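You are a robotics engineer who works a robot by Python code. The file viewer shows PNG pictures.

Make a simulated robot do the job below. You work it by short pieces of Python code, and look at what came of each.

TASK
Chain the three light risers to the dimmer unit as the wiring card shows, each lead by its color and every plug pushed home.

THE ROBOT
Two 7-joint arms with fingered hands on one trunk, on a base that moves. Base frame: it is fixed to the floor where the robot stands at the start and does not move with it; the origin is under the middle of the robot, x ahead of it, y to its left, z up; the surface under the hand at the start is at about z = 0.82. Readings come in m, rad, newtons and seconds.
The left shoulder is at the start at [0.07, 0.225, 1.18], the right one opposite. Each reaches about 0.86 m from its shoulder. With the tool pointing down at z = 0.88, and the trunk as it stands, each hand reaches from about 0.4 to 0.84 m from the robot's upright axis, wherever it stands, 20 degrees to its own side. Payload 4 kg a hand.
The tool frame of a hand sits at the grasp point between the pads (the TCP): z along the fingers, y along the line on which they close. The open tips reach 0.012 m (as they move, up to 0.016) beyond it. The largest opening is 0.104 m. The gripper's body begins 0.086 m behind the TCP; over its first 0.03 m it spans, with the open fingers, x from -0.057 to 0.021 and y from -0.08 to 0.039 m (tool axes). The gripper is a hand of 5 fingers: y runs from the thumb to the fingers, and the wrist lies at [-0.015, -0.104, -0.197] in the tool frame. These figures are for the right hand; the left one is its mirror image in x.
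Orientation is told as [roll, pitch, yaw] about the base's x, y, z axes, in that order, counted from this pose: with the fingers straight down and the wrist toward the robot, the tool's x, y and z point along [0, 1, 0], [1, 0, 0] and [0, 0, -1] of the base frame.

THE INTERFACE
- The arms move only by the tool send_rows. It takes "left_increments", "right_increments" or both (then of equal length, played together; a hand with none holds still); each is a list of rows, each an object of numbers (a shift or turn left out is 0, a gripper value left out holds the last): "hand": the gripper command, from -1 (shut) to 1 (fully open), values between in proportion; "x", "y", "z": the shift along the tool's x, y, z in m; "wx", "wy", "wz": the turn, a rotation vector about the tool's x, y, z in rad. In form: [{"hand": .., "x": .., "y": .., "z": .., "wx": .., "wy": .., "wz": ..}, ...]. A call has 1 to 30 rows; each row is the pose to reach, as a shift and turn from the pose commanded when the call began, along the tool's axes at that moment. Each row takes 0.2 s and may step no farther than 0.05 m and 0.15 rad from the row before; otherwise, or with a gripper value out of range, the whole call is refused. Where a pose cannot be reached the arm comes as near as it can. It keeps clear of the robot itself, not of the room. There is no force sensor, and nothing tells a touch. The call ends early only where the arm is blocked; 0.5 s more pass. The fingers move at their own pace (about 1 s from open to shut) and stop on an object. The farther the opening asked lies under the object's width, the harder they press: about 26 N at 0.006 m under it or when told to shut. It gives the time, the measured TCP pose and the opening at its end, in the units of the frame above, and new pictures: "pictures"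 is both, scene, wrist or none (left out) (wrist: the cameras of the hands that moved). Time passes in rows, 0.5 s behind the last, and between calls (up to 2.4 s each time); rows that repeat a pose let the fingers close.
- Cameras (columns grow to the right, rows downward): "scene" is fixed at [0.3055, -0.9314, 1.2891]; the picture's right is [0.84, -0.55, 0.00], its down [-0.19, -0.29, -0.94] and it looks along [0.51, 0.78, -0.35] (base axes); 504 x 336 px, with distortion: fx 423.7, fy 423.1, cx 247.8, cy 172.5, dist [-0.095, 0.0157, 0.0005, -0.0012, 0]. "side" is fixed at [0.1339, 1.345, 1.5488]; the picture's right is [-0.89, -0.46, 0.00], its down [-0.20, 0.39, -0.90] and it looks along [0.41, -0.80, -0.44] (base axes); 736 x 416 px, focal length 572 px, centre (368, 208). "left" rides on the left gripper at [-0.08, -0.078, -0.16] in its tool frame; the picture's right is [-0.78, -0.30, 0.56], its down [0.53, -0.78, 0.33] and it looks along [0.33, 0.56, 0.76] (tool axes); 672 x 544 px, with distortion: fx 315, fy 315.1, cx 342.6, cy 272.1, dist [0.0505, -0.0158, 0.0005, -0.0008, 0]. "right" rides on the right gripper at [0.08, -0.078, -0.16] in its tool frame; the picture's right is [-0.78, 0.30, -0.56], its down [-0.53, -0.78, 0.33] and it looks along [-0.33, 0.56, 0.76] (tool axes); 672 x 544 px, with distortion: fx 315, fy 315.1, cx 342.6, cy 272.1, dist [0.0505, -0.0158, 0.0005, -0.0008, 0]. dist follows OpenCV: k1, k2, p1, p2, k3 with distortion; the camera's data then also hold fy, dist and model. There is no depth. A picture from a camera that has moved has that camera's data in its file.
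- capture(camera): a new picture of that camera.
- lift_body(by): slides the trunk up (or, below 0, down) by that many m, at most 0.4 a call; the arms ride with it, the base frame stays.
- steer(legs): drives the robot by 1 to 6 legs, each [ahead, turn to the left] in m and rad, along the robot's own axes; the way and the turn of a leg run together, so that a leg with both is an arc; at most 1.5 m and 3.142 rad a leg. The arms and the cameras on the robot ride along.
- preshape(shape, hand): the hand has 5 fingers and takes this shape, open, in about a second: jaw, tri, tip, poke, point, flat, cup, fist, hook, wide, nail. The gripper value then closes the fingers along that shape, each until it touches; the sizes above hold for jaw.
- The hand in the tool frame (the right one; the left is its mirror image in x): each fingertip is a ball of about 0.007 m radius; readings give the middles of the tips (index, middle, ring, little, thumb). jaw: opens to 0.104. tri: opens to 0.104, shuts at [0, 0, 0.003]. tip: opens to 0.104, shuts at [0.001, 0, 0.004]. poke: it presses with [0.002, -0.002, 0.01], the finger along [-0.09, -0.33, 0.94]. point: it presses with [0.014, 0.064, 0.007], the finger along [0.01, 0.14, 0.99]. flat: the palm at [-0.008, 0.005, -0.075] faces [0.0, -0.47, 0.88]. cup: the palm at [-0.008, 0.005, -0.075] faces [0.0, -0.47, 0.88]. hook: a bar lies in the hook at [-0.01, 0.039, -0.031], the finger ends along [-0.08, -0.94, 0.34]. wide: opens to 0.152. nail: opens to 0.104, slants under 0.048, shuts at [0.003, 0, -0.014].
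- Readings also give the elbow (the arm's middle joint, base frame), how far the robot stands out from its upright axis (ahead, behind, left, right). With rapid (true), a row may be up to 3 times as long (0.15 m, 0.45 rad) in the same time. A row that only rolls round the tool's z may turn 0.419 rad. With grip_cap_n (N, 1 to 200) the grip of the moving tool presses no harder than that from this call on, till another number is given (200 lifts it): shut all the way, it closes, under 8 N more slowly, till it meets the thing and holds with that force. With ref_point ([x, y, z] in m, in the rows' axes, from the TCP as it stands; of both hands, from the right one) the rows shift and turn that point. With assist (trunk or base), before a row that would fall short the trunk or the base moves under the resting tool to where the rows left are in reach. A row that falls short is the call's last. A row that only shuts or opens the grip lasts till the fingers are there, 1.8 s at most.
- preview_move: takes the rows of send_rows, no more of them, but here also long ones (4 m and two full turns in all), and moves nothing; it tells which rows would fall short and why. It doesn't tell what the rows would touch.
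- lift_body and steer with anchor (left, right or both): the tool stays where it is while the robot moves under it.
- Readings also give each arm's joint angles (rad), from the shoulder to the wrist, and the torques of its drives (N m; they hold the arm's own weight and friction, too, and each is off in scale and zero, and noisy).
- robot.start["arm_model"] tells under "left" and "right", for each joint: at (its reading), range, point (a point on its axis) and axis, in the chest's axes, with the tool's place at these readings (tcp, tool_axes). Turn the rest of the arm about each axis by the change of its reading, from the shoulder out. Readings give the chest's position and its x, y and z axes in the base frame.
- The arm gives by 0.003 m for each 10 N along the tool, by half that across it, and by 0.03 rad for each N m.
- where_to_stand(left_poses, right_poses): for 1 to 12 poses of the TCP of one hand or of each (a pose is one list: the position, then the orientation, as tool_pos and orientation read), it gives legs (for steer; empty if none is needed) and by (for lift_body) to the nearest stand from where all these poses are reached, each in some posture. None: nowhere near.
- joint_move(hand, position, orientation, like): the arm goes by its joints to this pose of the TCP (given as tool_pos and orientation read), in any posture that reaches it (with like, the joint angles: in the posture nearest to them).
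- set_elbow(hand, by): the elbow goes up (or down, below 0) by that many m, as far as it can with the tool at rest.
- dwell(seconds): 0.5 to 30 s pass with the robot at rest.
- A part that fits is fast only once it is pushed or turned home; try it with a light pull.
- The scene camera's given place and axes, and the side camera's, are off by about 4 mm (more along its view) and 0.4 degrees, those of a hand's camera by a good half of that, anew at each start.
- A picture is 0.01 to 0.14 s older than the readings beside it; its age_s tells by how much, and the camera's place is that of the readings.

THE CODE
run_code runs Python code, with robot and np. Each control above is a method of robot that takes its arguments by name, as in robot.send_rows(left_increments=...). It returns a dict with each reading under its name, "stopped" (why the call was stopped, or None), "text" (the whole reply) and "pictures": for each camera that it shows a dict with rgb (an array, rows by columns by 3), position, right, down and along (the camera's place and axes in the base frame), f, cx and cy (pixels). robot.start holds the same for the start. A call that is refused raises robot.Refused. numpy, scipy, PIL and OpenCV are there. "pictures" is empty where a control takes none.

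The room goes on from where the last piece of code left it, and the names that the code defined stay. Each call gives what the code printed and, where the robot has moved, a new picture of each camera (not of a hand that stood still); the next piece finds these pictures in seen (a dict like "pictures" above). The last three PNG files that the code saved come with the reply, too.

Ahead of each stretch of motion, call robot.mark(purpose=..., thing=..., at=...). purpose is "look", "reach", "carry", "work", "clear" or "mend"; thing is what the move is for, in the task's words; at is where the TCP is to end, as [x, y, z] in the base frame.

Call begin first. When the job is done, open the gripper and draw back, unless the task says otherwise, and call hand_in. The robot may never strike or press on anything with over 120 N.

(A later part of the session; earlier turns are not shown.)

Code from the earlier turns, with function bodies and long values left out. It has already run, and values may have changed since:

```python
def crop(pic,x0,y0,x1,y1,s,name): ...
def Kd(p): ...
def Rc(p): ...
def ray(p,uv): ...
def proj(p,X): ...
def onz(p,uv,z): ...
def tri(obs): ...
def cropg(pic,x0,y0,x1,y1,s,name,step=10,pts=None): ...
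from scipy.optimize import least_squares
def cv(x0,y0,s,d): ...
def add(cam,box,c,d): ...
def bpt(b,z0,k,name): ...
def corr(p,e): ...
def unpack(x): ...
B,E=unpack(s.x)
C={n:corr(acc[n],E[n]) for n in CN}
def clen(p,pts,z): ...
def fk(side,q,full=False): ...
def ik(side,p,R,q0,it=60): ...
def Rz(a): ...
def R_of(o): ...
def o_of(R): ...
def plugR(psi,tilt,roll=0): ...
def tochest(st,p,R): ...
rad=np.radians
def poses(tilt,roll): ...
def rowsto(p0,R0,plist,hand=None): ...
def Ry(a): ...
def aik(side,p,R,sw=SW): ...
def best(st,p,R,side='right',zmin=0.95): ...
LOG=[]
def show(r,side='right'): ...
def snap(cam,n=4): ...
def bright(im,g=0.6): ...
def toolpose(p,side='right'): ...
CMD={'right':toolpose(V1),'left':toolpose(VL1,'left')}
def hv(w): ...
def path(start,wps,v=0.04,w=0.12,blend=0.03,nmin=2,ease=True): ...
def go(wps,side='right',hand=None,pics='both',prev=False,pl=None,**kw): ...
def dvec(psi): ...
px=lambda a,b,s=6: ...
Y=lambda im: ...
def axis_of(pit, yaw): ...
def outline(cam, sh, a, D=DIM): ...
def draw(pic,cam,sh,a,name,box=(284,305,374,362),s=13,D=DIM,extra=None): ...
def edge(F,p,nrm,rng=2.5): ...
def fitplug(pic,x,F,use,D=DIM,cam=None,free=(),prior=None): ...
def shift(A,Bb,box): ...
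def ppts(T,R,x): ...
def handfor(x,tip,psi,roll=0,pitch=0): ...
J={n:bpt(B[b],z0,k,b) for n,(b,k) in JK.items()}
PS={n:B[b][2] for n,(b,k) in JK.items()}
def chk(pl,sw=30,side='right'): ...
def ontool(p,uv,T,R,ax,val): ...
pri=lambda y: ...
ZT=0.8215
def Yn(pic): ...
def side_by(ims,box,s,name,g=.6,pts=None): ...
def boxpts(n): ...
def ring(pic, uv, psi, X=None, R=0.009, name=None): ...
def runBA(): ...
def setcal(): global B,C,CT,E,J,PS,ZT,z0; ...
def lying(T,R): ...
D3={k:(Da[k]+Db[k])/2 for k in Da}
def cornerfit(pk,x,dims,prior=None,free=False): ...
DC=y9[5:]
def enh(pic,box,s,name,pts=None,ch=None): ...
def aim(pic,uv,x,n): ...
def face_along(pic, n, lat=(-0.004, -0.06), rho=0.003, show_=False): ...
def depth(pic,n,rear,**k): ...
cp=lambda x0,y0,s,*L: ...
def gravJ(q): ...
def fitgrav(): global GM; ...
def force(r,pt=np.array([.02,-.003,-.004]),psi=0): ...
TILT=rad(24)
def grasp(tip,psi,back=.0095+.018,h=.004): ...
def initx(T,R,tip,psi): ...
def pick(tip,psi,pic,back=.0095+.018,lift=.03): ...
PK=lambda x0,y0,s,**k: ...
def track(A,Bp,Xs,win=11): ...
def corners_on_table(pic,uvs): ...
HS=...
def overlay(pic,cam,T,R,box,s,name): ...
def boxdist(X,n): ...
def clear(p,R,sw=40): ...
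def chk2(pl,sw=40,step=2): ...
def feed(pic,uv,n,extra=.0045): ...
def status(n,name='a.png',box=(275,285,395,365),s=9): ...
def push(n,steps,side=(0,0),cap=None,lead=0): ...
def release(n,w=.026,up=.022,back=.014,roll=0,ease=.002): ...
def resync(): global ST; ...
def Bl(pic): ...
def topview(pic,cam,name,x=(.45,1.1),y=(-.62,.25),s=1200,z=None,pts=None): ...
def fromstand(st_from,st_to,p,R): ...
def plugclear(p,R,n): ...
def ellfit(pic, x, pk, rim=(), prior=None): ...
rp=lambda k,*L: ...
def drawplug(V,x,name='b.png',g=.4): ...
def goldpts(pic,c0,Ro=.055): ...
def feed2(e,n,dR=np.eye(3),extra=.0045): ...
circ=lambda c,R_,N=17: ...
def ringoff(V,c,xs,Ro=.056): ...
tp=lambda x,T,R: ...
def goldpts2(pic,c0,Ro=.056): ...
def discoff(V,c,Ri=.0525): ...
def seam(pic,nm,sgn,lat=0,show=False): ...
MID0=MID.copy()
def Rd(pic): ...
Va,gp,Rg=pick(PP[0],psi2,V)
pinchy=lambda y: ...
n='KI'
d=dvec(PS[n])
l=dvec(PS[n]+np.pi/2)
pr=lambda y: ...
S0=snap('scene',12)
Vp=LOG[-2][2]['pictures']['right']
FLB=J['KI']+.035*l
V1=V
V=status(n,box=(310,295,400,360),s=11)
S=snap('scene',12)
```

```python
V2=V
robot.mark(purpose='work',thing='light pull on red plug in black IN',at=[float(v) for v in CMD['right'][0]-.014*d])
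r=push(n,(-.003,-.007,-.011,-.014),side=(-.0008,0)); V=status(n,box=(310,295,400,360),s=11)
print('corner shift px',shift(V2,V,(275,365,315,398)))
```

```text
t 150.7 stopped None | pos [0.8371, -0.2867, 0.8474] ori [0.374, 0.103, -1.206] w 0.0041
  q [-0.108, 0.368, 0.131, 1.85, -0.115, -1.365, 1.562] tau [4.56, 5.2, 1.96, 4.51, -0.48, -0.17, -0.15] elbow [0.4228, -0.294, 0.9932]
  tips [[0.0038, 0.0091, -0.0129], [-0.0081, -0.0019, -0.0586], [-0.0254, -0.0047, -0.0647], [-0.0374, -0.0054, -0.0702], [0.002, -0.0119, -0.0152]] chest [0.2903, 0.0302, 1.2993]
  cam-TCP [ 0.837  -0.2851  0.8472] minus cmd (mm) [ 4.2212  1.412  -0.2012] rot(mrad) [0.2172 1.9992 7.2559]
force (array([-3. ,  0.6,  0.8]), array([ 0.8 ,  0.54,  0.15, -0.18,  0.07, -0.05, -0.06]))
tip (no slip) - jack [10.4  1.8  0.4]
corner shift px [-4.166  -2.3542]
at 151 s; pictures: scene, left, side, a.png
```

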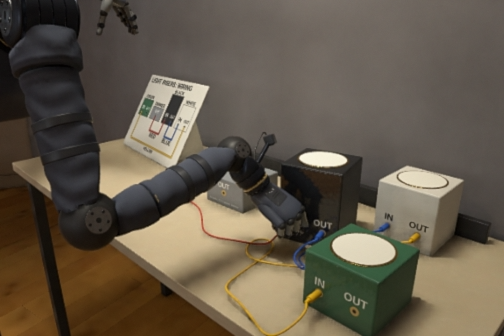

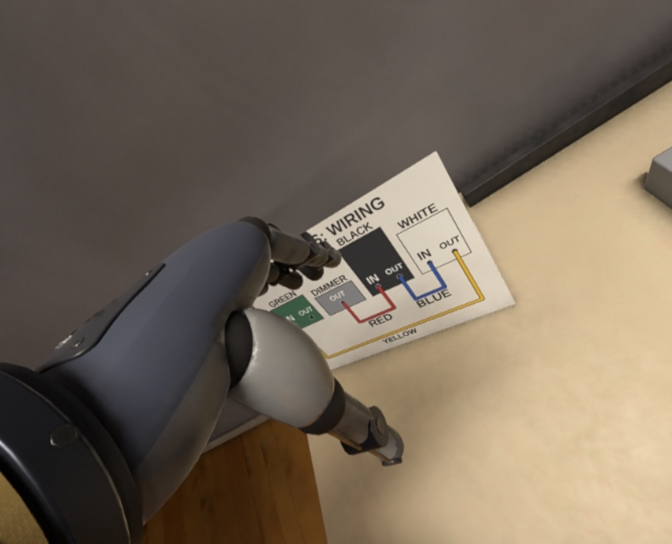

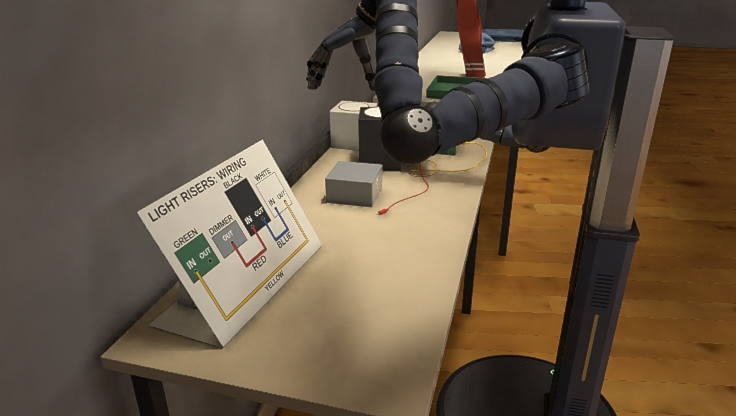

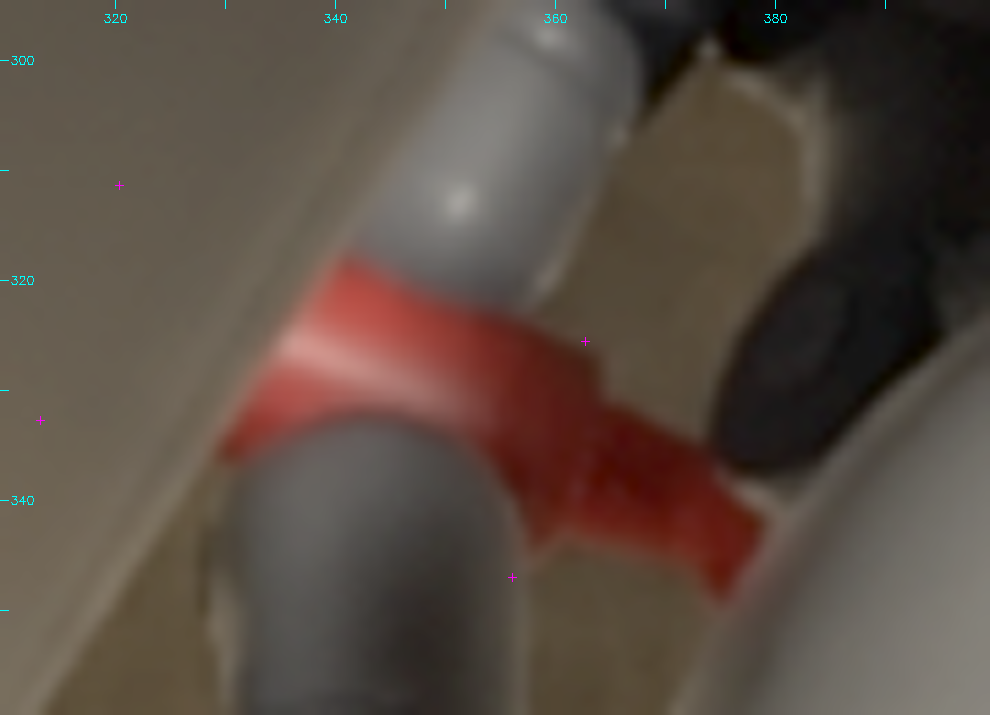

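```python
robot.mark(purpose='clear',thing='red plug in black IN',at=[float(v) for v in CMD['right'][0]-.014*d+[0,0,.024]])
r=release(n,w=.02,up=.024,back=.016,roll=rad(6),ease=.002); print(force(r,psi=PS[n]))
V=snap('right',20); cam=corr(V,E['right']); u0=proj(cam,J[n]); print(u0)
cropg(bright(V['rgb'],.6),int(u0[0])-22,int(u0[1])-25,int(u0[0])+48,int(u0[1])+33,17,'a.png',pts=proj(cam,[J[n]-k*d+s*.006*l for k in (0,.026) for s in (-1,1)]))
SC=snap('scene',16); SD=snap('side',16)
cropg(bright(SC['rgb'],.7),165,180,215,220,24,'b.png'); cropg(bright(SD['rgb'],.7),362,190,412,228,24,'c.png')
seam(V,'KO',1)
```

```text
t 153.0 stopped None | pos [0.8227, -0.2958, 0.8739] ori [0.373, 0.102, -1.207] w 0.021
  q [-0.14, 0.396, 0.168, 1.944, -0.075, -1.435, 1.541] tau [5.05, 5.59, 1.91, 4.39, -0.38, 0.37, -0.04] elbow [0.4147, -0.3035, 0.9967]
  tips [[0.0028, 0.0176, -0.0138], [-0.0081, -0.0027, -0.0483], [-0.0252, -0.0069, -0.0558], [-0.036, -0.009, -0.062], [0.003, -0.0181, -0.0145]] chest [0.2891, 0.0299, 1.3001]
  cam-TCP [ 0.8247 -0.2959  0.8725] minus cmd (mm) [ 3.3861 -0.9951  1.2   ] rot(mrad) [-1.0012  2.8674  2.4782]
(array([ 0.4, -0.5, -0.5]), array([ 0.64,  0.71,  0.14, -0.18,  0.09, -0.05, -0.03]))
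[287.893 330.197]
KO cam [ -7. 123. 197.] c -0.8 [(np.float64(8.25), 62, 0, 84, 45), (np.float64(0.95), 96, 46, 93, -34)] gap 2.3
at 153 s; pictures: scene, right, side, a.png, b.png, c.png
```

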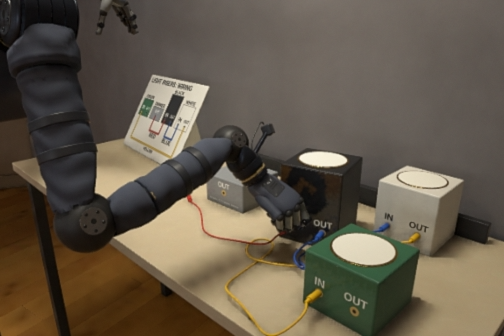

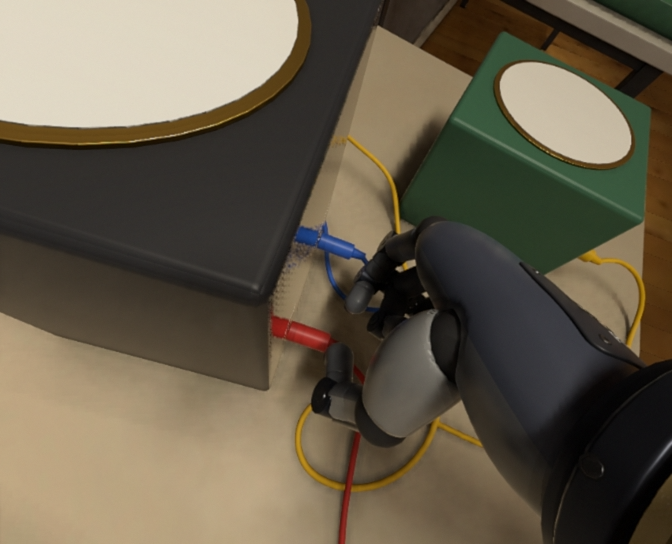

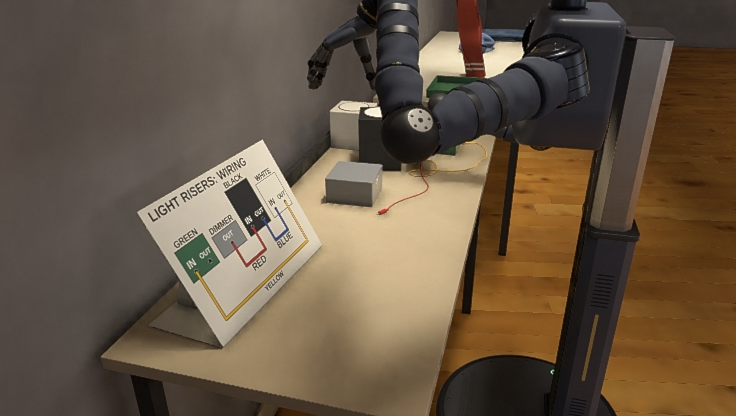

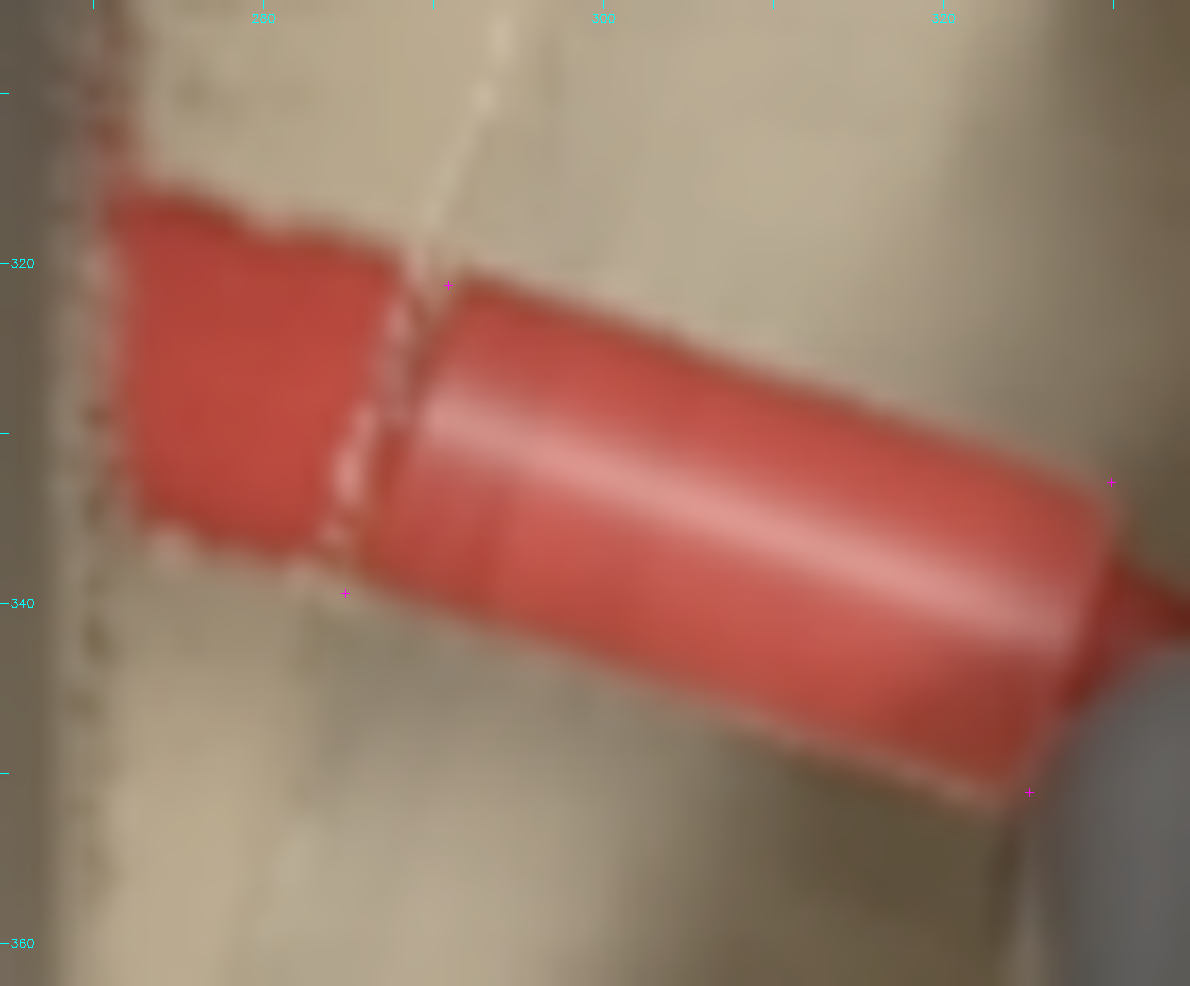

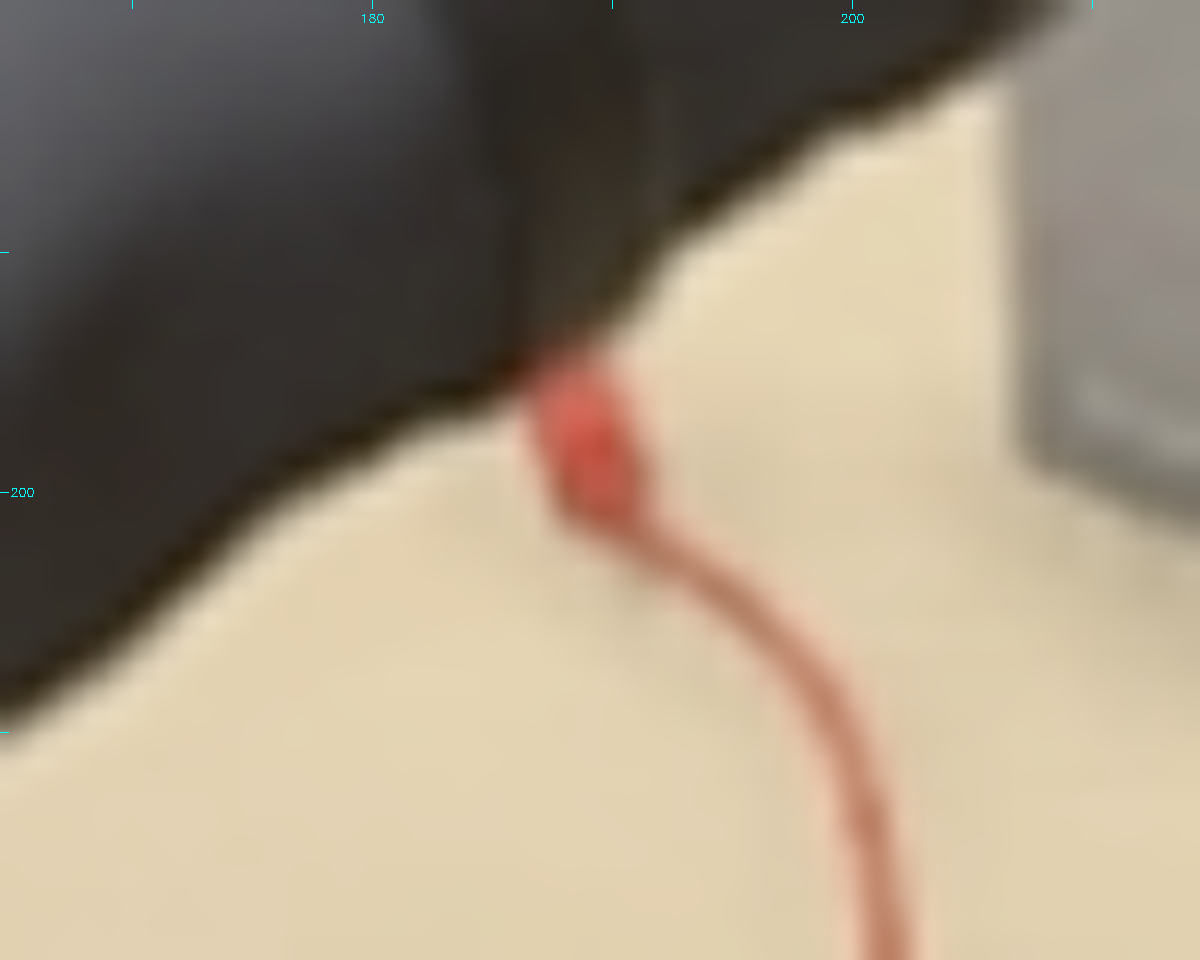

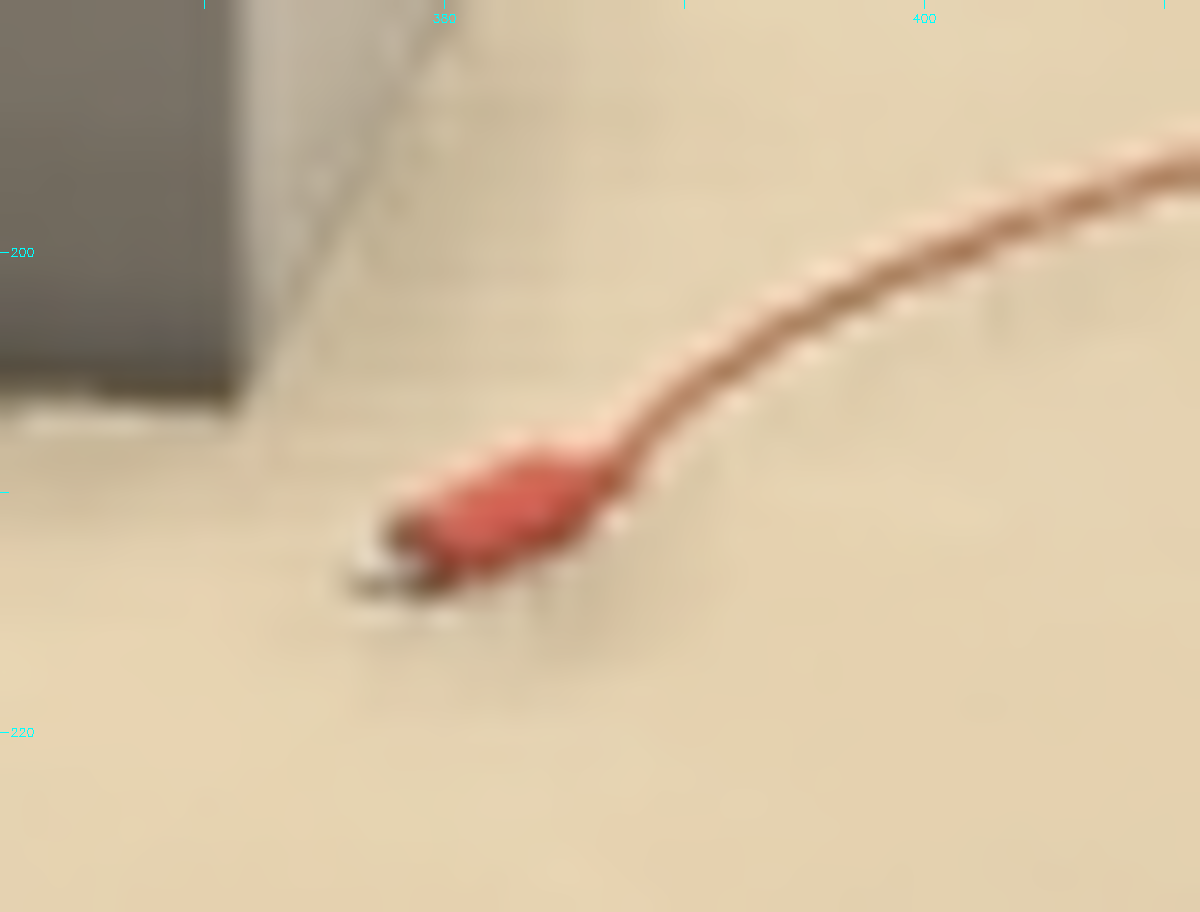

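```python
z=ZT+.006
a1=onz(C['side'],(376.4,213.3),z); b1=onz(C['side'],(387.4,209.1),z); print(a1,b1,np.linalg.norm(a1-b1),np.degrees(np.arctan2(*(a1-b1)[1::-1])))
print('scene rear',onz(C['scene'],(189.5,199.3),z),'relief',onz(C['scene'],(190.3,201.2),z))
def rsd(y):
    t=np.array([y[0],y[1],z]); dd=dvec(y[2])
    return np.r_[(proj(C['side'],t)-(376.4,213.3))/.5,(proj(C['side'],t-.0455*dd)-(387.4,209.1))/.5,(proj(C['scene'],t-.0355*dd)-(189.5,199.3))/.5,(proj(C['scene'],t-.0095*dd)[0]-188.2)/.5]
s=least_squares(rsd,[a1[0],a1[1],1.4],x_scale=[.001,.001,.02]); print(s.x,np.degrees(s.x[2]),s.fun.round(1))
R1t=np.array([s.x[0],s.x[1],z]); psi=s.x[2]
MID=MID0.copy(); gp,Rg=grasp(R1t,psi); print(gp)
HS0=HS.copy(); HSo=HS.copy(); HSo[:3,1]+=[.008,.006,.004]; HS=HSo
for dz in (0,.03): print(clear(gp+[0,0,dz],Rg))
HS=HS0
cropg(bright(SD['rgb'],.7),362,190,412,228,24,'c.png',pts=proj(C['side'],[R1t-k*dvec(psi) for k in (0,.0095,.0355,.0455)]))
```

```text
[0.7651 0.0722 0.8268] [0.7489 0.0347 0.8268] 0.040853006098475114 66.76154467514611
scene rear [0.753  0.0425 0.8268] relief [0.7492 0.0297 0.8268]
[0.7639 0.0755 1.2486] 71.53691704596758 [-0.3  1.1  0.4 -0.7  0.   0.2  0.2]
[0.7571 0.0525 0.8102]
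({'D': (-7, 2), 'K': (222, 13), 'W': (418, 13), 'G': (238, 31), 'T': (-5, 14)}, np.float64(0.677468691796562), array([ 0.2056,  0.48  , -0.9679,  1.8358, -0.242 , -1.1931,  1.8055]))
({'D': (-7, 2), 'K': (222, 13), 'W': (418, 13), 'G': (233, 31), 'T': (25, 14)}, np.float64(0.5879800226577985), array([ 0.2219,  0.494 , -0.9505,  1.9253, -0.2027, -1.2733,  1.7669]))
at 153 s; pictures: c.png
```

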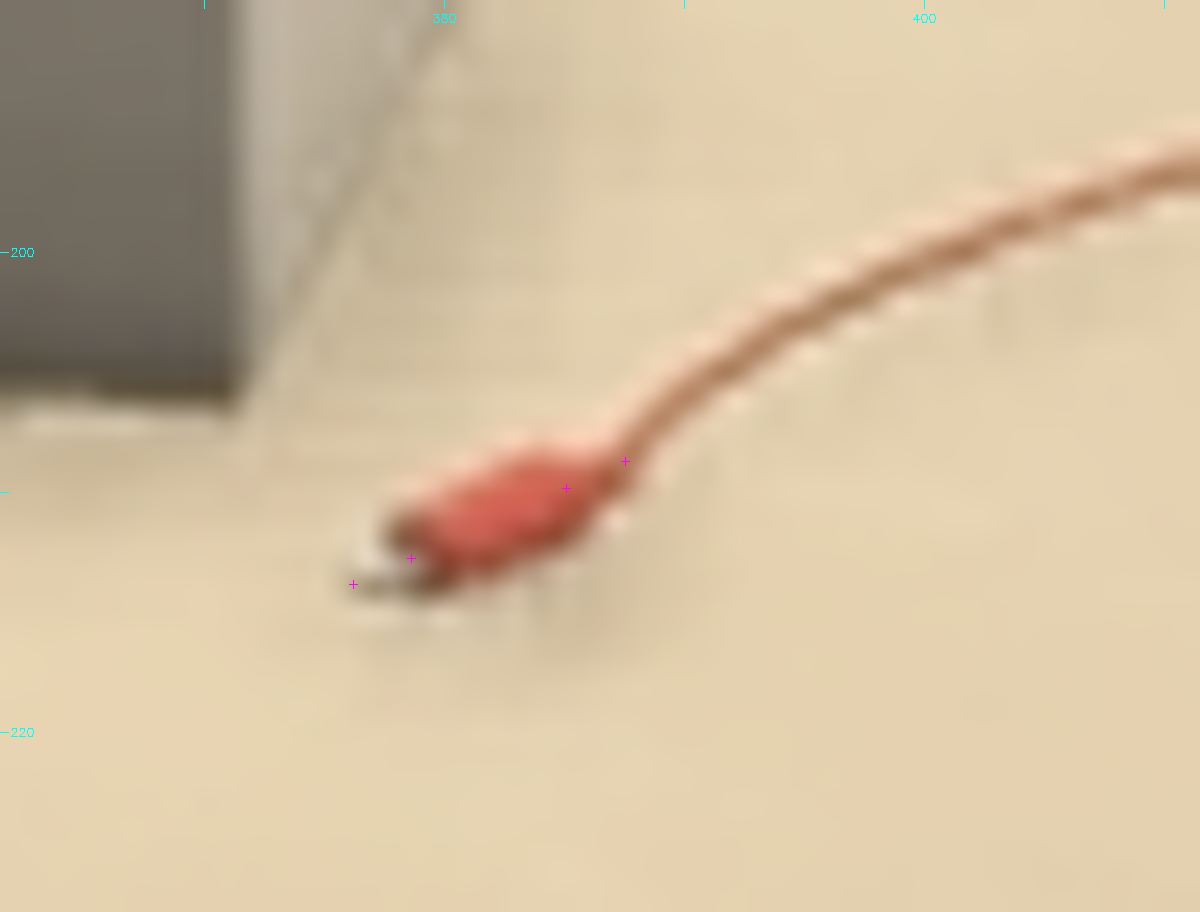

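```python
for i in range(len(LOG)-11,len(LOG)): print(i,LOG[i][1][0].round(3),LOG[i][2]['right_width'],list(LOG[i][2]['pictures']))
ih=[i for i in range(len(LOG)) if abs(LOG[i][1][0][1]-.0856)<.001 and abs(LOG[i][1][0][2]-.8422)<.001][0]
rh=LOG[ih][2]; Th,Rh=toolpose(rh['pictures']['right'])
def sph(camx,T,R,H):
    out=[]
    for h in H:
        c=T+R@h[:3]; v=c-camx['position']; v/=np.linalg.norm(v); e1=np.cross(v,[0,0,1]); e1/=np.linalg.norm(e1); e2=np.cross(v,e1)
        out+=[c+h[3]*(np.cos(t)*e1+np.sin(t)*e2) for t in np.linspace(0,6.283,12,endpoint=False)]
    return proj(camx,np.array(out))
H20=HS[[0,1,2,3,5,8]].copy(); H20[:3,1]+=[.006,.006,.0035]
u=proj(C['scene'],Th); cropg(bright(rh['pictures']['scene']['rgb'],.55),int(u[0])-25,int(u[1])-35,int(u[0])+30,int(u[1])+10,20,'a.png',pts=sph(C['scene'],Th,Rh,H20))
camh=corr(rh['pictures']['right'],E['right']); cropg(bright(rh['pictures']['right']['rgb'],.55),330,205,450,345,8,'b.png',pts=sph(camh,Th,Rh,H20))
ca=corr(Va,E['right']); dD=dvec(PS['DO']); lD=dvec(PS['DO']+np.pi/2); FL=J['DO']+.07*lD; FL[2]=ZT; print(FL)
cropg(bright(Va['rgb'],.7),375,90,555,235,6,'c.png',pts=proj(ca,[FL+[0,0,zz]+a*dD-b*lD for zz in (0,.039,.078) for a,b in ((0,0),(.03,0),(0,.03))]+[J['DO']]))
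```

```text
56 [ 0.859 -0.357  0.871] 0.0204 ['scene', 'right']
57 [0.695 0.086 0.842] 0.0204 ['scene', 'right']
58 [0.696 0.088 0.809] 0.0109 ['scene', 'right']
59 [0.696 0.088 0.82 ] 0.0082 ['right']
60 [0.696 0.088 0.843] 0.0072 ['scene', 'right']
61 [ 0.814 -0.299  0.846] 0.0057 ['scene', 'right']
62 [ 0.832 -0.287  0.847] 0.0053 ['scene', 'right']
63 [ 0.842 -0.281  0.847] 0.0046 ['scene', 'right']
64 [ 0.845 -0.28   0.847] 0.0047 ['scene', 'right']
65 [ 0.833 -0.287  0.847] 0.0041 ['scene', 'right']
66 [ 0.821 -0.295  0.871] 0.021 ['scene', 'right']
[0.7992 0.033  0.8208]
at 153 s; pictures: a.png, b.png, c.png
```

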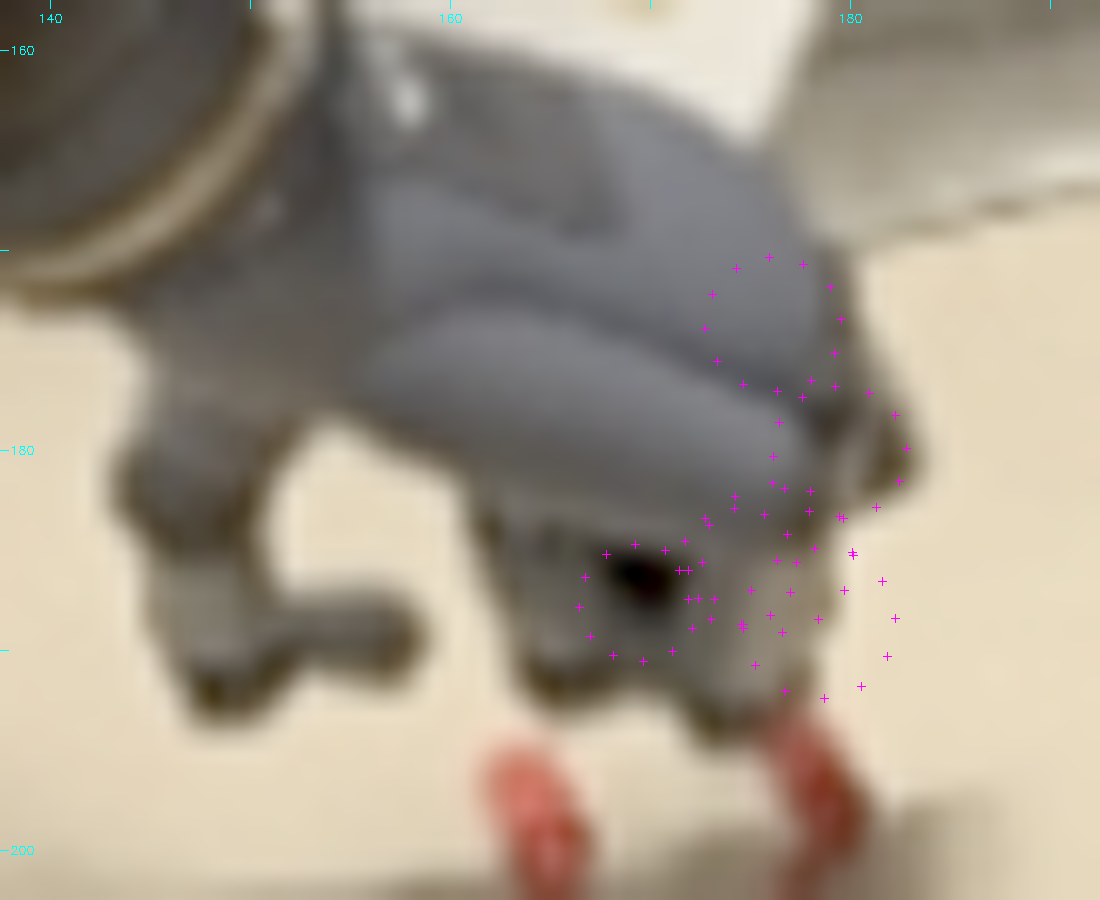

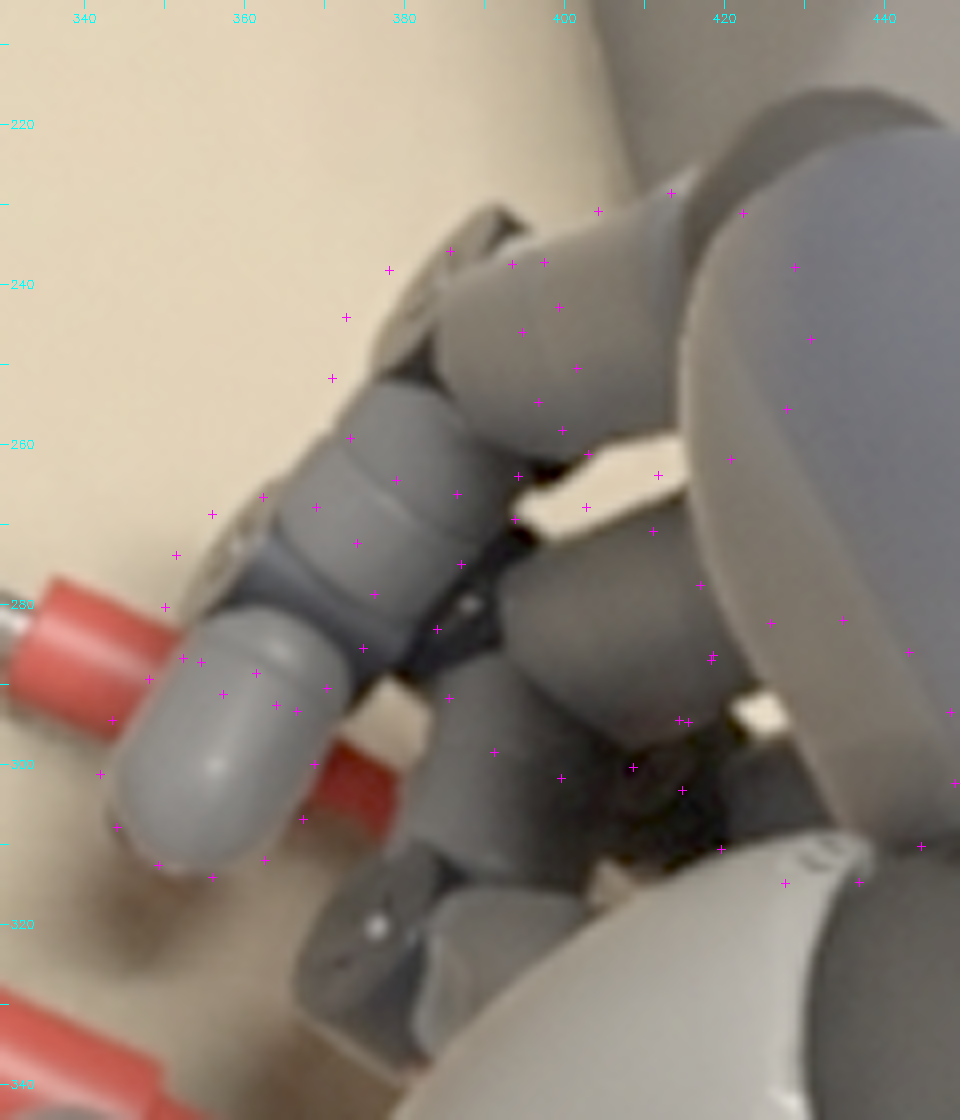

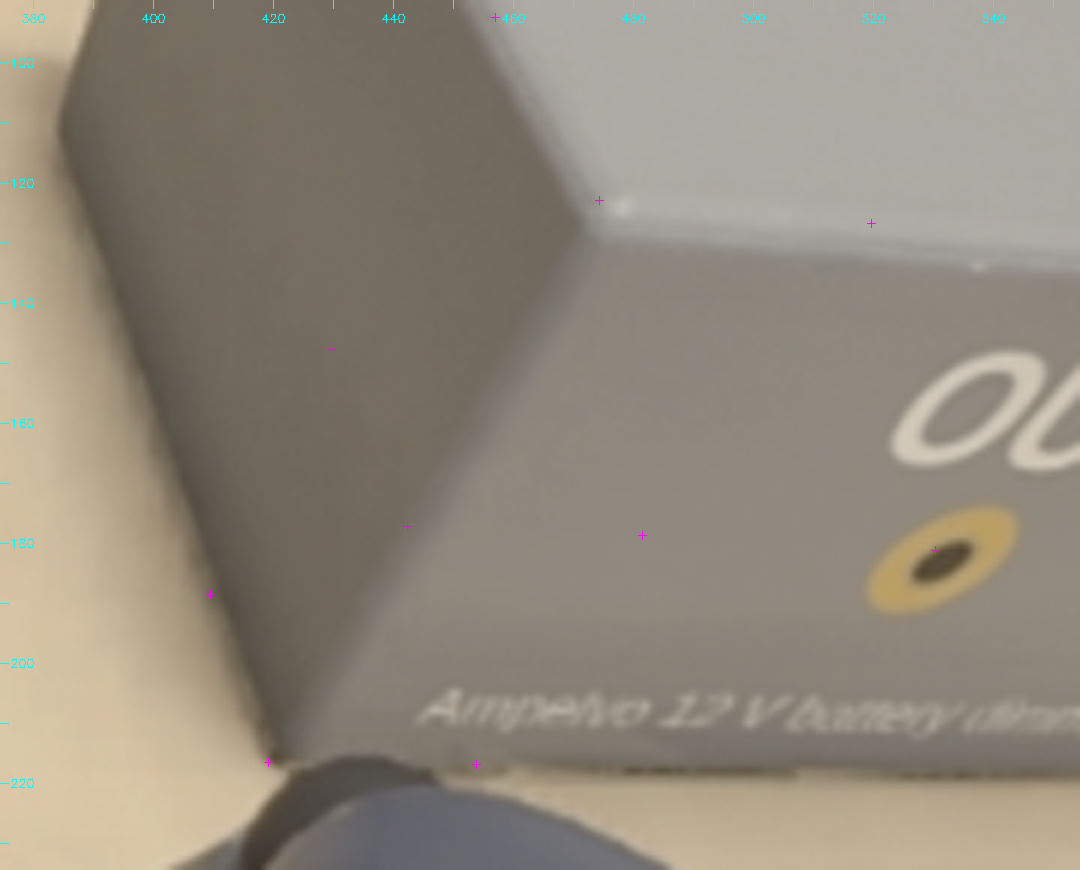

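```python
HS=HS0.copy(); HS[:3,1]+=[.006,.006,.004]; HS[2,2]=-.037; HS[2,3]=.010; HS[[5,8,11],1]-=.005
IDX=np.array([.003,.0178,-.0140])
def grasp_side(tip,psi,dpsi,behind=.021,side=.0130,h=.0032):
    Rg=plugR(psi+dpsi,TILT); c=np.array(tip)-(.0094+behind)*dvec(psi)+side*dvec(psi-np.pi/2); c[2]=ZT+h
    return c-Rg@np.array([.0027,.0178,-.0147]),Rg
for dp in (-12,-15,-18):
    gp,Rg=grasp_side(R1t,psi,rad(dp)); print(dp,gp.round(4),clear(gp,Rg)[0],round(clear(gp,Rg)[1],2))
gp,Rg=grasp_side(R1t,psi,rad(-15)); hov=gp+[-.009,0,.032]
wps=[(np.array([.785,-.275,.898]),plugR(rad(30),TILT,rad(7))),(np.array([.742,-.16,.90]),plugR(rad(42),TILT,rad(7))),(np.array([.728,-.02,.88]),plugR(rad(53),TILT,rad(3))),(hov,Rg)]
pl=go(wps,prev=True,v=.042,w=.135); chk2(pl,step=1)
```

```text
-12 [0.753  0.0546 0.8094] {'D': (4, 2), 'K': (235, 13), 'W': (435, 13), 'G': (238, 31), 'T': (-5, 14)} 0.61
-15 [0.7537 0.0553 0.8094] {'D': (5, 2), 'K': (238, 13), 'W': (439, 13), 'G': (239, 31), 'T': (-5, 14)} 0.56
-18 [0.7544 0.0559 0.8094] {'D': (7, 2), 'K': (242, 13), 'W': (442, 2), 'G': (241, 31), 'T': (-5, 14)} 0.51
12 rows
every row is in reach
right fingertips at the last pose, as now bent (base frame): [[0.759, 0.041, 0.856], [0.728, 0.033, 0.883], [0.714, 0.02, 0.883], [0.706, 0.01, 0.884], [0.728, 0.061, 0.857]]
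[ 0.812 -0.29   0.878] {'K': (31, 14)} (np.float64(0.52), array([-0.2 ,  0.52,  0.11,  1.99,  0.01, -1.42,  1.65]))
[ 0.794 -0.277  0.891] {'K': (43, 1)} (np.float64(0.42), array([-0.28,  0.5 ,  0.16,  2.09,  0.05, -1.39,  1.58]))
[ 0.775 -0.248  0.898] {'K': (44, 1)} (np.float64(0.33), array([-0.33,  0.5 ,  0.13,  2.18,  0.05, -1.39,  1.56]))
[ 0.761 -0.21   0.899] {'K': (43, 2)} (np.float64(0.28), array([-0.34,  0.51,  0.02,  2.24,  0.01, -1.41,  1.6 ]))
[ 0.747 -0.172  0.899] {} (np.float64(0.24), array([-0.32,  0.55, -0.11,  2.28, -0.03, -1.43,  1.66]))
[ 0.739 -0.134  0.896] {} (np.float64(0.23), array([-0.25,  0.59, -0.29,  2.28, -0.1 , -1.46,  1.75]))
[ 0.735 -0.094  0.891] {} (np.float64(0.25), array([-0.13,  0.62, -0.5 ,  2.26, -0.16, -1.5 ,  1.84]))
[ 0.731 -0.055  0.885] {} (np.float64(0.29), array([ 0.  ,  0.62, -0.71,  2.22, -0.2 , -1.55,  1.92]))
[ 0.73  -0.016  0.876] {} (np.float64(0.36), array([ 0.13,  0.58, -0.88,  2.15, -0.22, -1.57,  1.98]))
[0.737 0.019 0.86 ] {'D': (31, 2)} (np.float64(0.44), array([ 0.23,  0.52, -1.02,  2.04, -0.25, -1.57,  2.04]))
[0.742 0.044 0.847] {'D': (19, 2), 'T': (32, 0)} (np.float64(0.45), array([ 0.29,  0.46, -1.09,  1.95, -0.27, -1.55,  2.07]))
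[0.745 0.055 0.841] {'D': (14, 2), 'T': (27, 14)} (np.float64(0.46), array([ 0.32,  0.44, -1.12,  1.91, -0.27, -1.55,  2.08]))
[0.745 0.055 0.841] {'D': (14, 2), 'T': (27, 14)} (np.float64(0.46), array([ 0.32,  0.44, -1.12,  1.91, -0.27, -1.55,  2.08]))
at 153 s; pictures: scene, side
```

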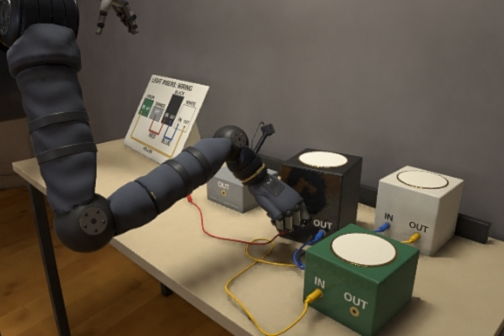

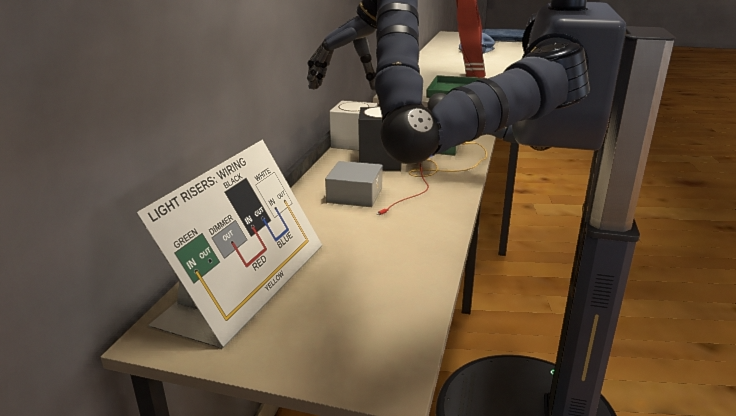

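```python
robot.mark(purpose='reach',thing='free plug of the red lead',at=[float(v) for v in gp])
r=go(None,pl=pl,hand=hv(.02),grip_cap_n=5)
V=snap('right',10); T,R=toolpose(V); x0=initx(T,R,R1t,psi)
cam=corr(V,E['right']); u0=proj(cam,R1t-.022*dvec(psi)); print(u0)
box=(int(u0[0])-50,int(u0[1])-35,int(u0[0])+50,int(u0[1])+35)
cropg(bright(V['rgb'],.6),*box,12,'a.png',pts=proj(cam,[R1t-k*dvec(psi) for k in (0,.0095,.0355,.0455)]))
cropg(bright(V['rgb'],.7),290,120,490,340,5,'b.png',pts=proj(cam,[FL+[0,0,zz]+a*dD-b*lD for zz in (0,.039,.078) for a,b in ((0,0),(.03,0),(0,.03))]))
```

```text
t 155.9 stopped None | pos [0.7465, 0.0558, 0.8416] ori [0.416, 0.0, -0.589] w 0.021
  q [0.026, 0.22, -0.75, 1.895, -0.49, -1.415, 1.737] tau [4.96, -0.8, 1.04, 5.18, -0.48, 0.38, -0.1] elbow [0.4469, -0.2229, 0.9742]
  tips [[0.0028, 0.0176, -0.0138], [-0.0081, -0.0027, -0.0483], [-0.0252, -0.0069, -0.0558], [-0.036, -0.009, -0.062], [0.003, -0.0181, -0.0145]] chest [0.2886, 0.0302, 1.3001]
  cam-TCP [0.7474 0.0552 0.8406] minus cmd (mm) [ 2.692  -0.0357 -0.8109] rot(mrad) [-2.1058 -0.3611 -4.8502]
[330.6486 327.966 ]
at 156 s; pictures: scene, right, side, a.png, b.png
```

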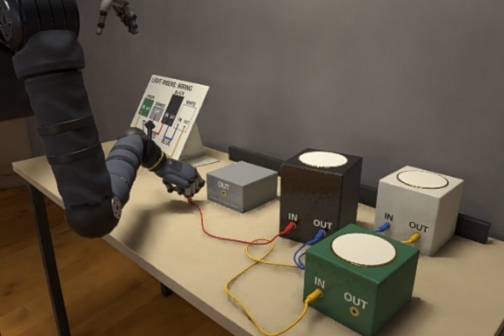

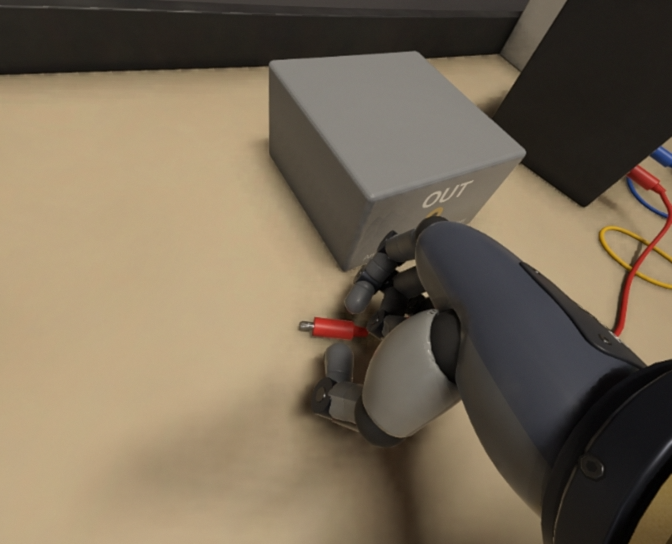

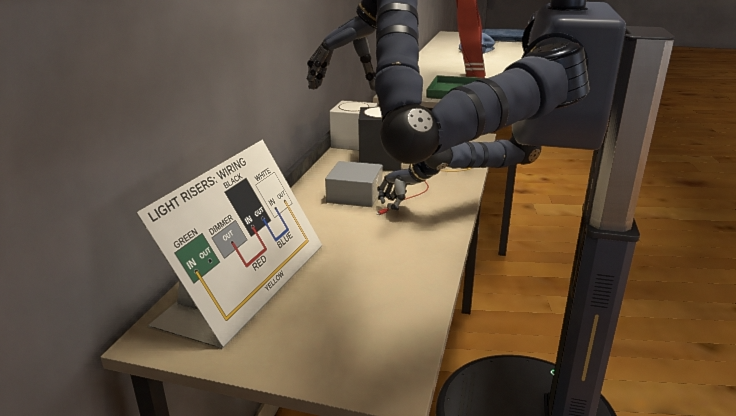

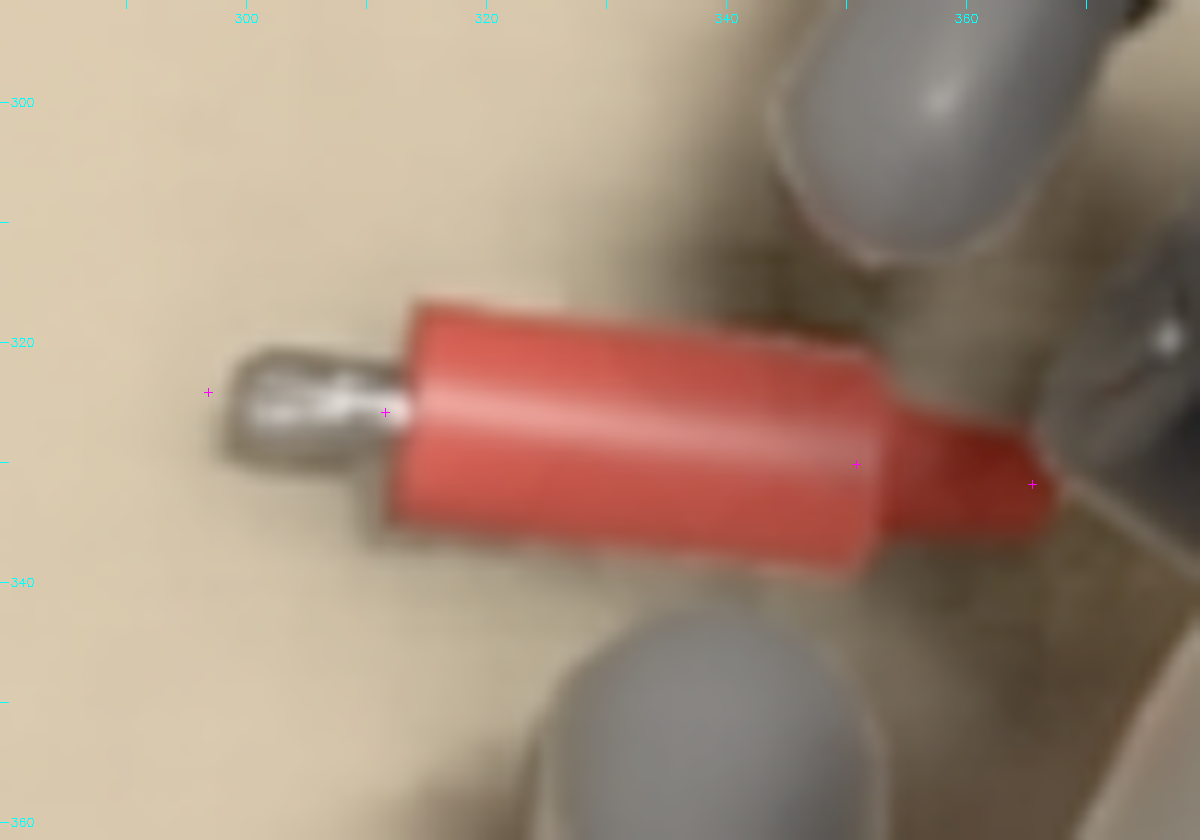

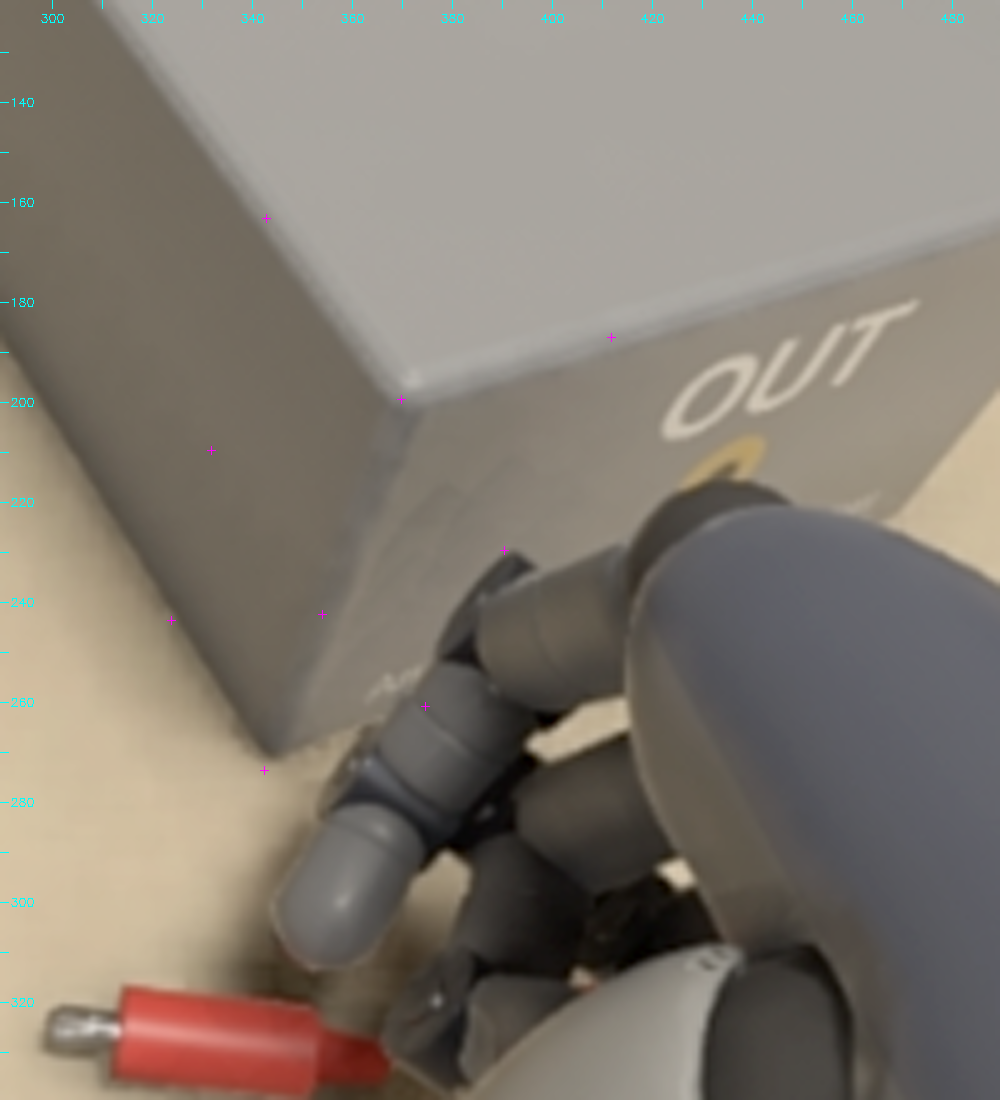

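```python
xa=cornerfit(PK(box[0],box[1],12,FT=(415,297),FB=(387,528),RT=(876,350),RB=(858,577),tip=(225,398)),x0,DC,lying(T,R))
xb,_,_=fitplug(V,xa,Rd(V),dict(top=range(12),bot=range(12),front=range(6),rear=[0,3]),D=D3,prior=lying(T,R))
PP=ppts(T,R,xb); psi2=np.arctan2(*(PP[0]-PP[2])[1::-1]); print(PP,np.degrees(psi2))
for dp,bh,sd_ in ((-12,.021,.0128),(-15,.021,.0128),(-15,.022,.0125)):
    g_,R_=grasp_side(PP[0],psi2,rad(dp),bh,sd_); print(dp,g_.round(4),clear(g_,R_)[0])
```

```text
sh [ 8.9634  5.235  19.1349] pit,yaw [ 23.9451 -15.6835] dims [] tip [17.2506  2.689  22.8151] rms 0.61 sd [0.1035 0.1286 0.1003]
sh(mm) [ 9.0592  5.3641 19.1424] pit,yaw [ 24.1271 -14.8963] sd [0.06   0.0741 0.1029] [0.3888 0.2997] rms 1.02 {}
   tip(mm) [17.3658  2.943  22.8629]
[[0.7638 0.0746 0.8268]
 [0.7608 0.0656 0.8268]
 [0.7525 0.0415 0.8269]
 [0.7493 0.032  0.8269]] 71.15513202766324
-12 [0.7526 0.0538 0.8094] {'D': (5, 2), 'K': (235, 13), 'W': (435, 13), 'G': (238, 31), 'T': (-5, 14)}
-15 [0.7533 0.0545 0.8094] {'D': (6, 2), 'K': (238, 13), 'W': (439, 13), 'G': (239, 31), 'T': (-5, 14)}
-15 [0.7527 0.0537 0.8094] {'D': (7, 2), 'K': (238, 13), 'W': (439, 13), 'G': (239, 31), 'T': (-5, 14)}
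at 156 s; pictures: none, as the robot has not moved
```

```python
off=T-CMD['right'][0]; off[2]=0
gp,Rg=grasp_side(PP[0],psi2,rad(-13),.021,.0130); gp=gp-off; p0,R0=CMD['right']; dl=p0-gp; print(dl)
pl=[(gp+np.r_[dl[:2]*a,dl[2]*k],Rg) for a,k in ((.55,.8),(.1,.55),(0,.32),(0,.12),(0,0))]
r=go(None,pl=pl+[(gp,Rg)],hand=[None]*5+[-1],grip_cap_n=5); print(force(r))
Va=snap('right',6); cropg(bright(Va['rgb'],.5),285,215,420,365,7,'a.png')
```

```text
[-0.0057  0.0013  0.032 ]
t 158.0 stopped None | pos [0.7509, 0.053, 0.8136] ori [0.422, -0.002, -0.552] w 0.0122
  q [0.016, 0.237, -0.745, 1.819, -0.483, -1.302, 1.759] tau [3.24, -0.38, 0.49, 2.97, -0.03, -0.04, -0.2] elbow [0.4409, -0.2311, 0.9745]
  tips [[0.0036, 0.012, -0.0139], [-0.0081, -0.0027, -0.0483], [-0.0252, -0.0069, -0.0558], [-0.036, -0.009, -0.062], [0.0029, -0.0138, -0.0152]] chest [0.2878, 0.0306, 1.3005]
  cam-TCP [0.751  0.0525 0.8125] minus cmd (mm) [ 0.6183 -1.558   3.0419] rot(mrad) [ 3.0729 -2.0353 -0.4792]
(array([ 1.1,  0.6, -5.8]), array([-0.22,  0.24,  0.28,  0.14,  0.04,  0.04, -0.02]))
at 158 s; pictures: scene, right, side, a.png
```

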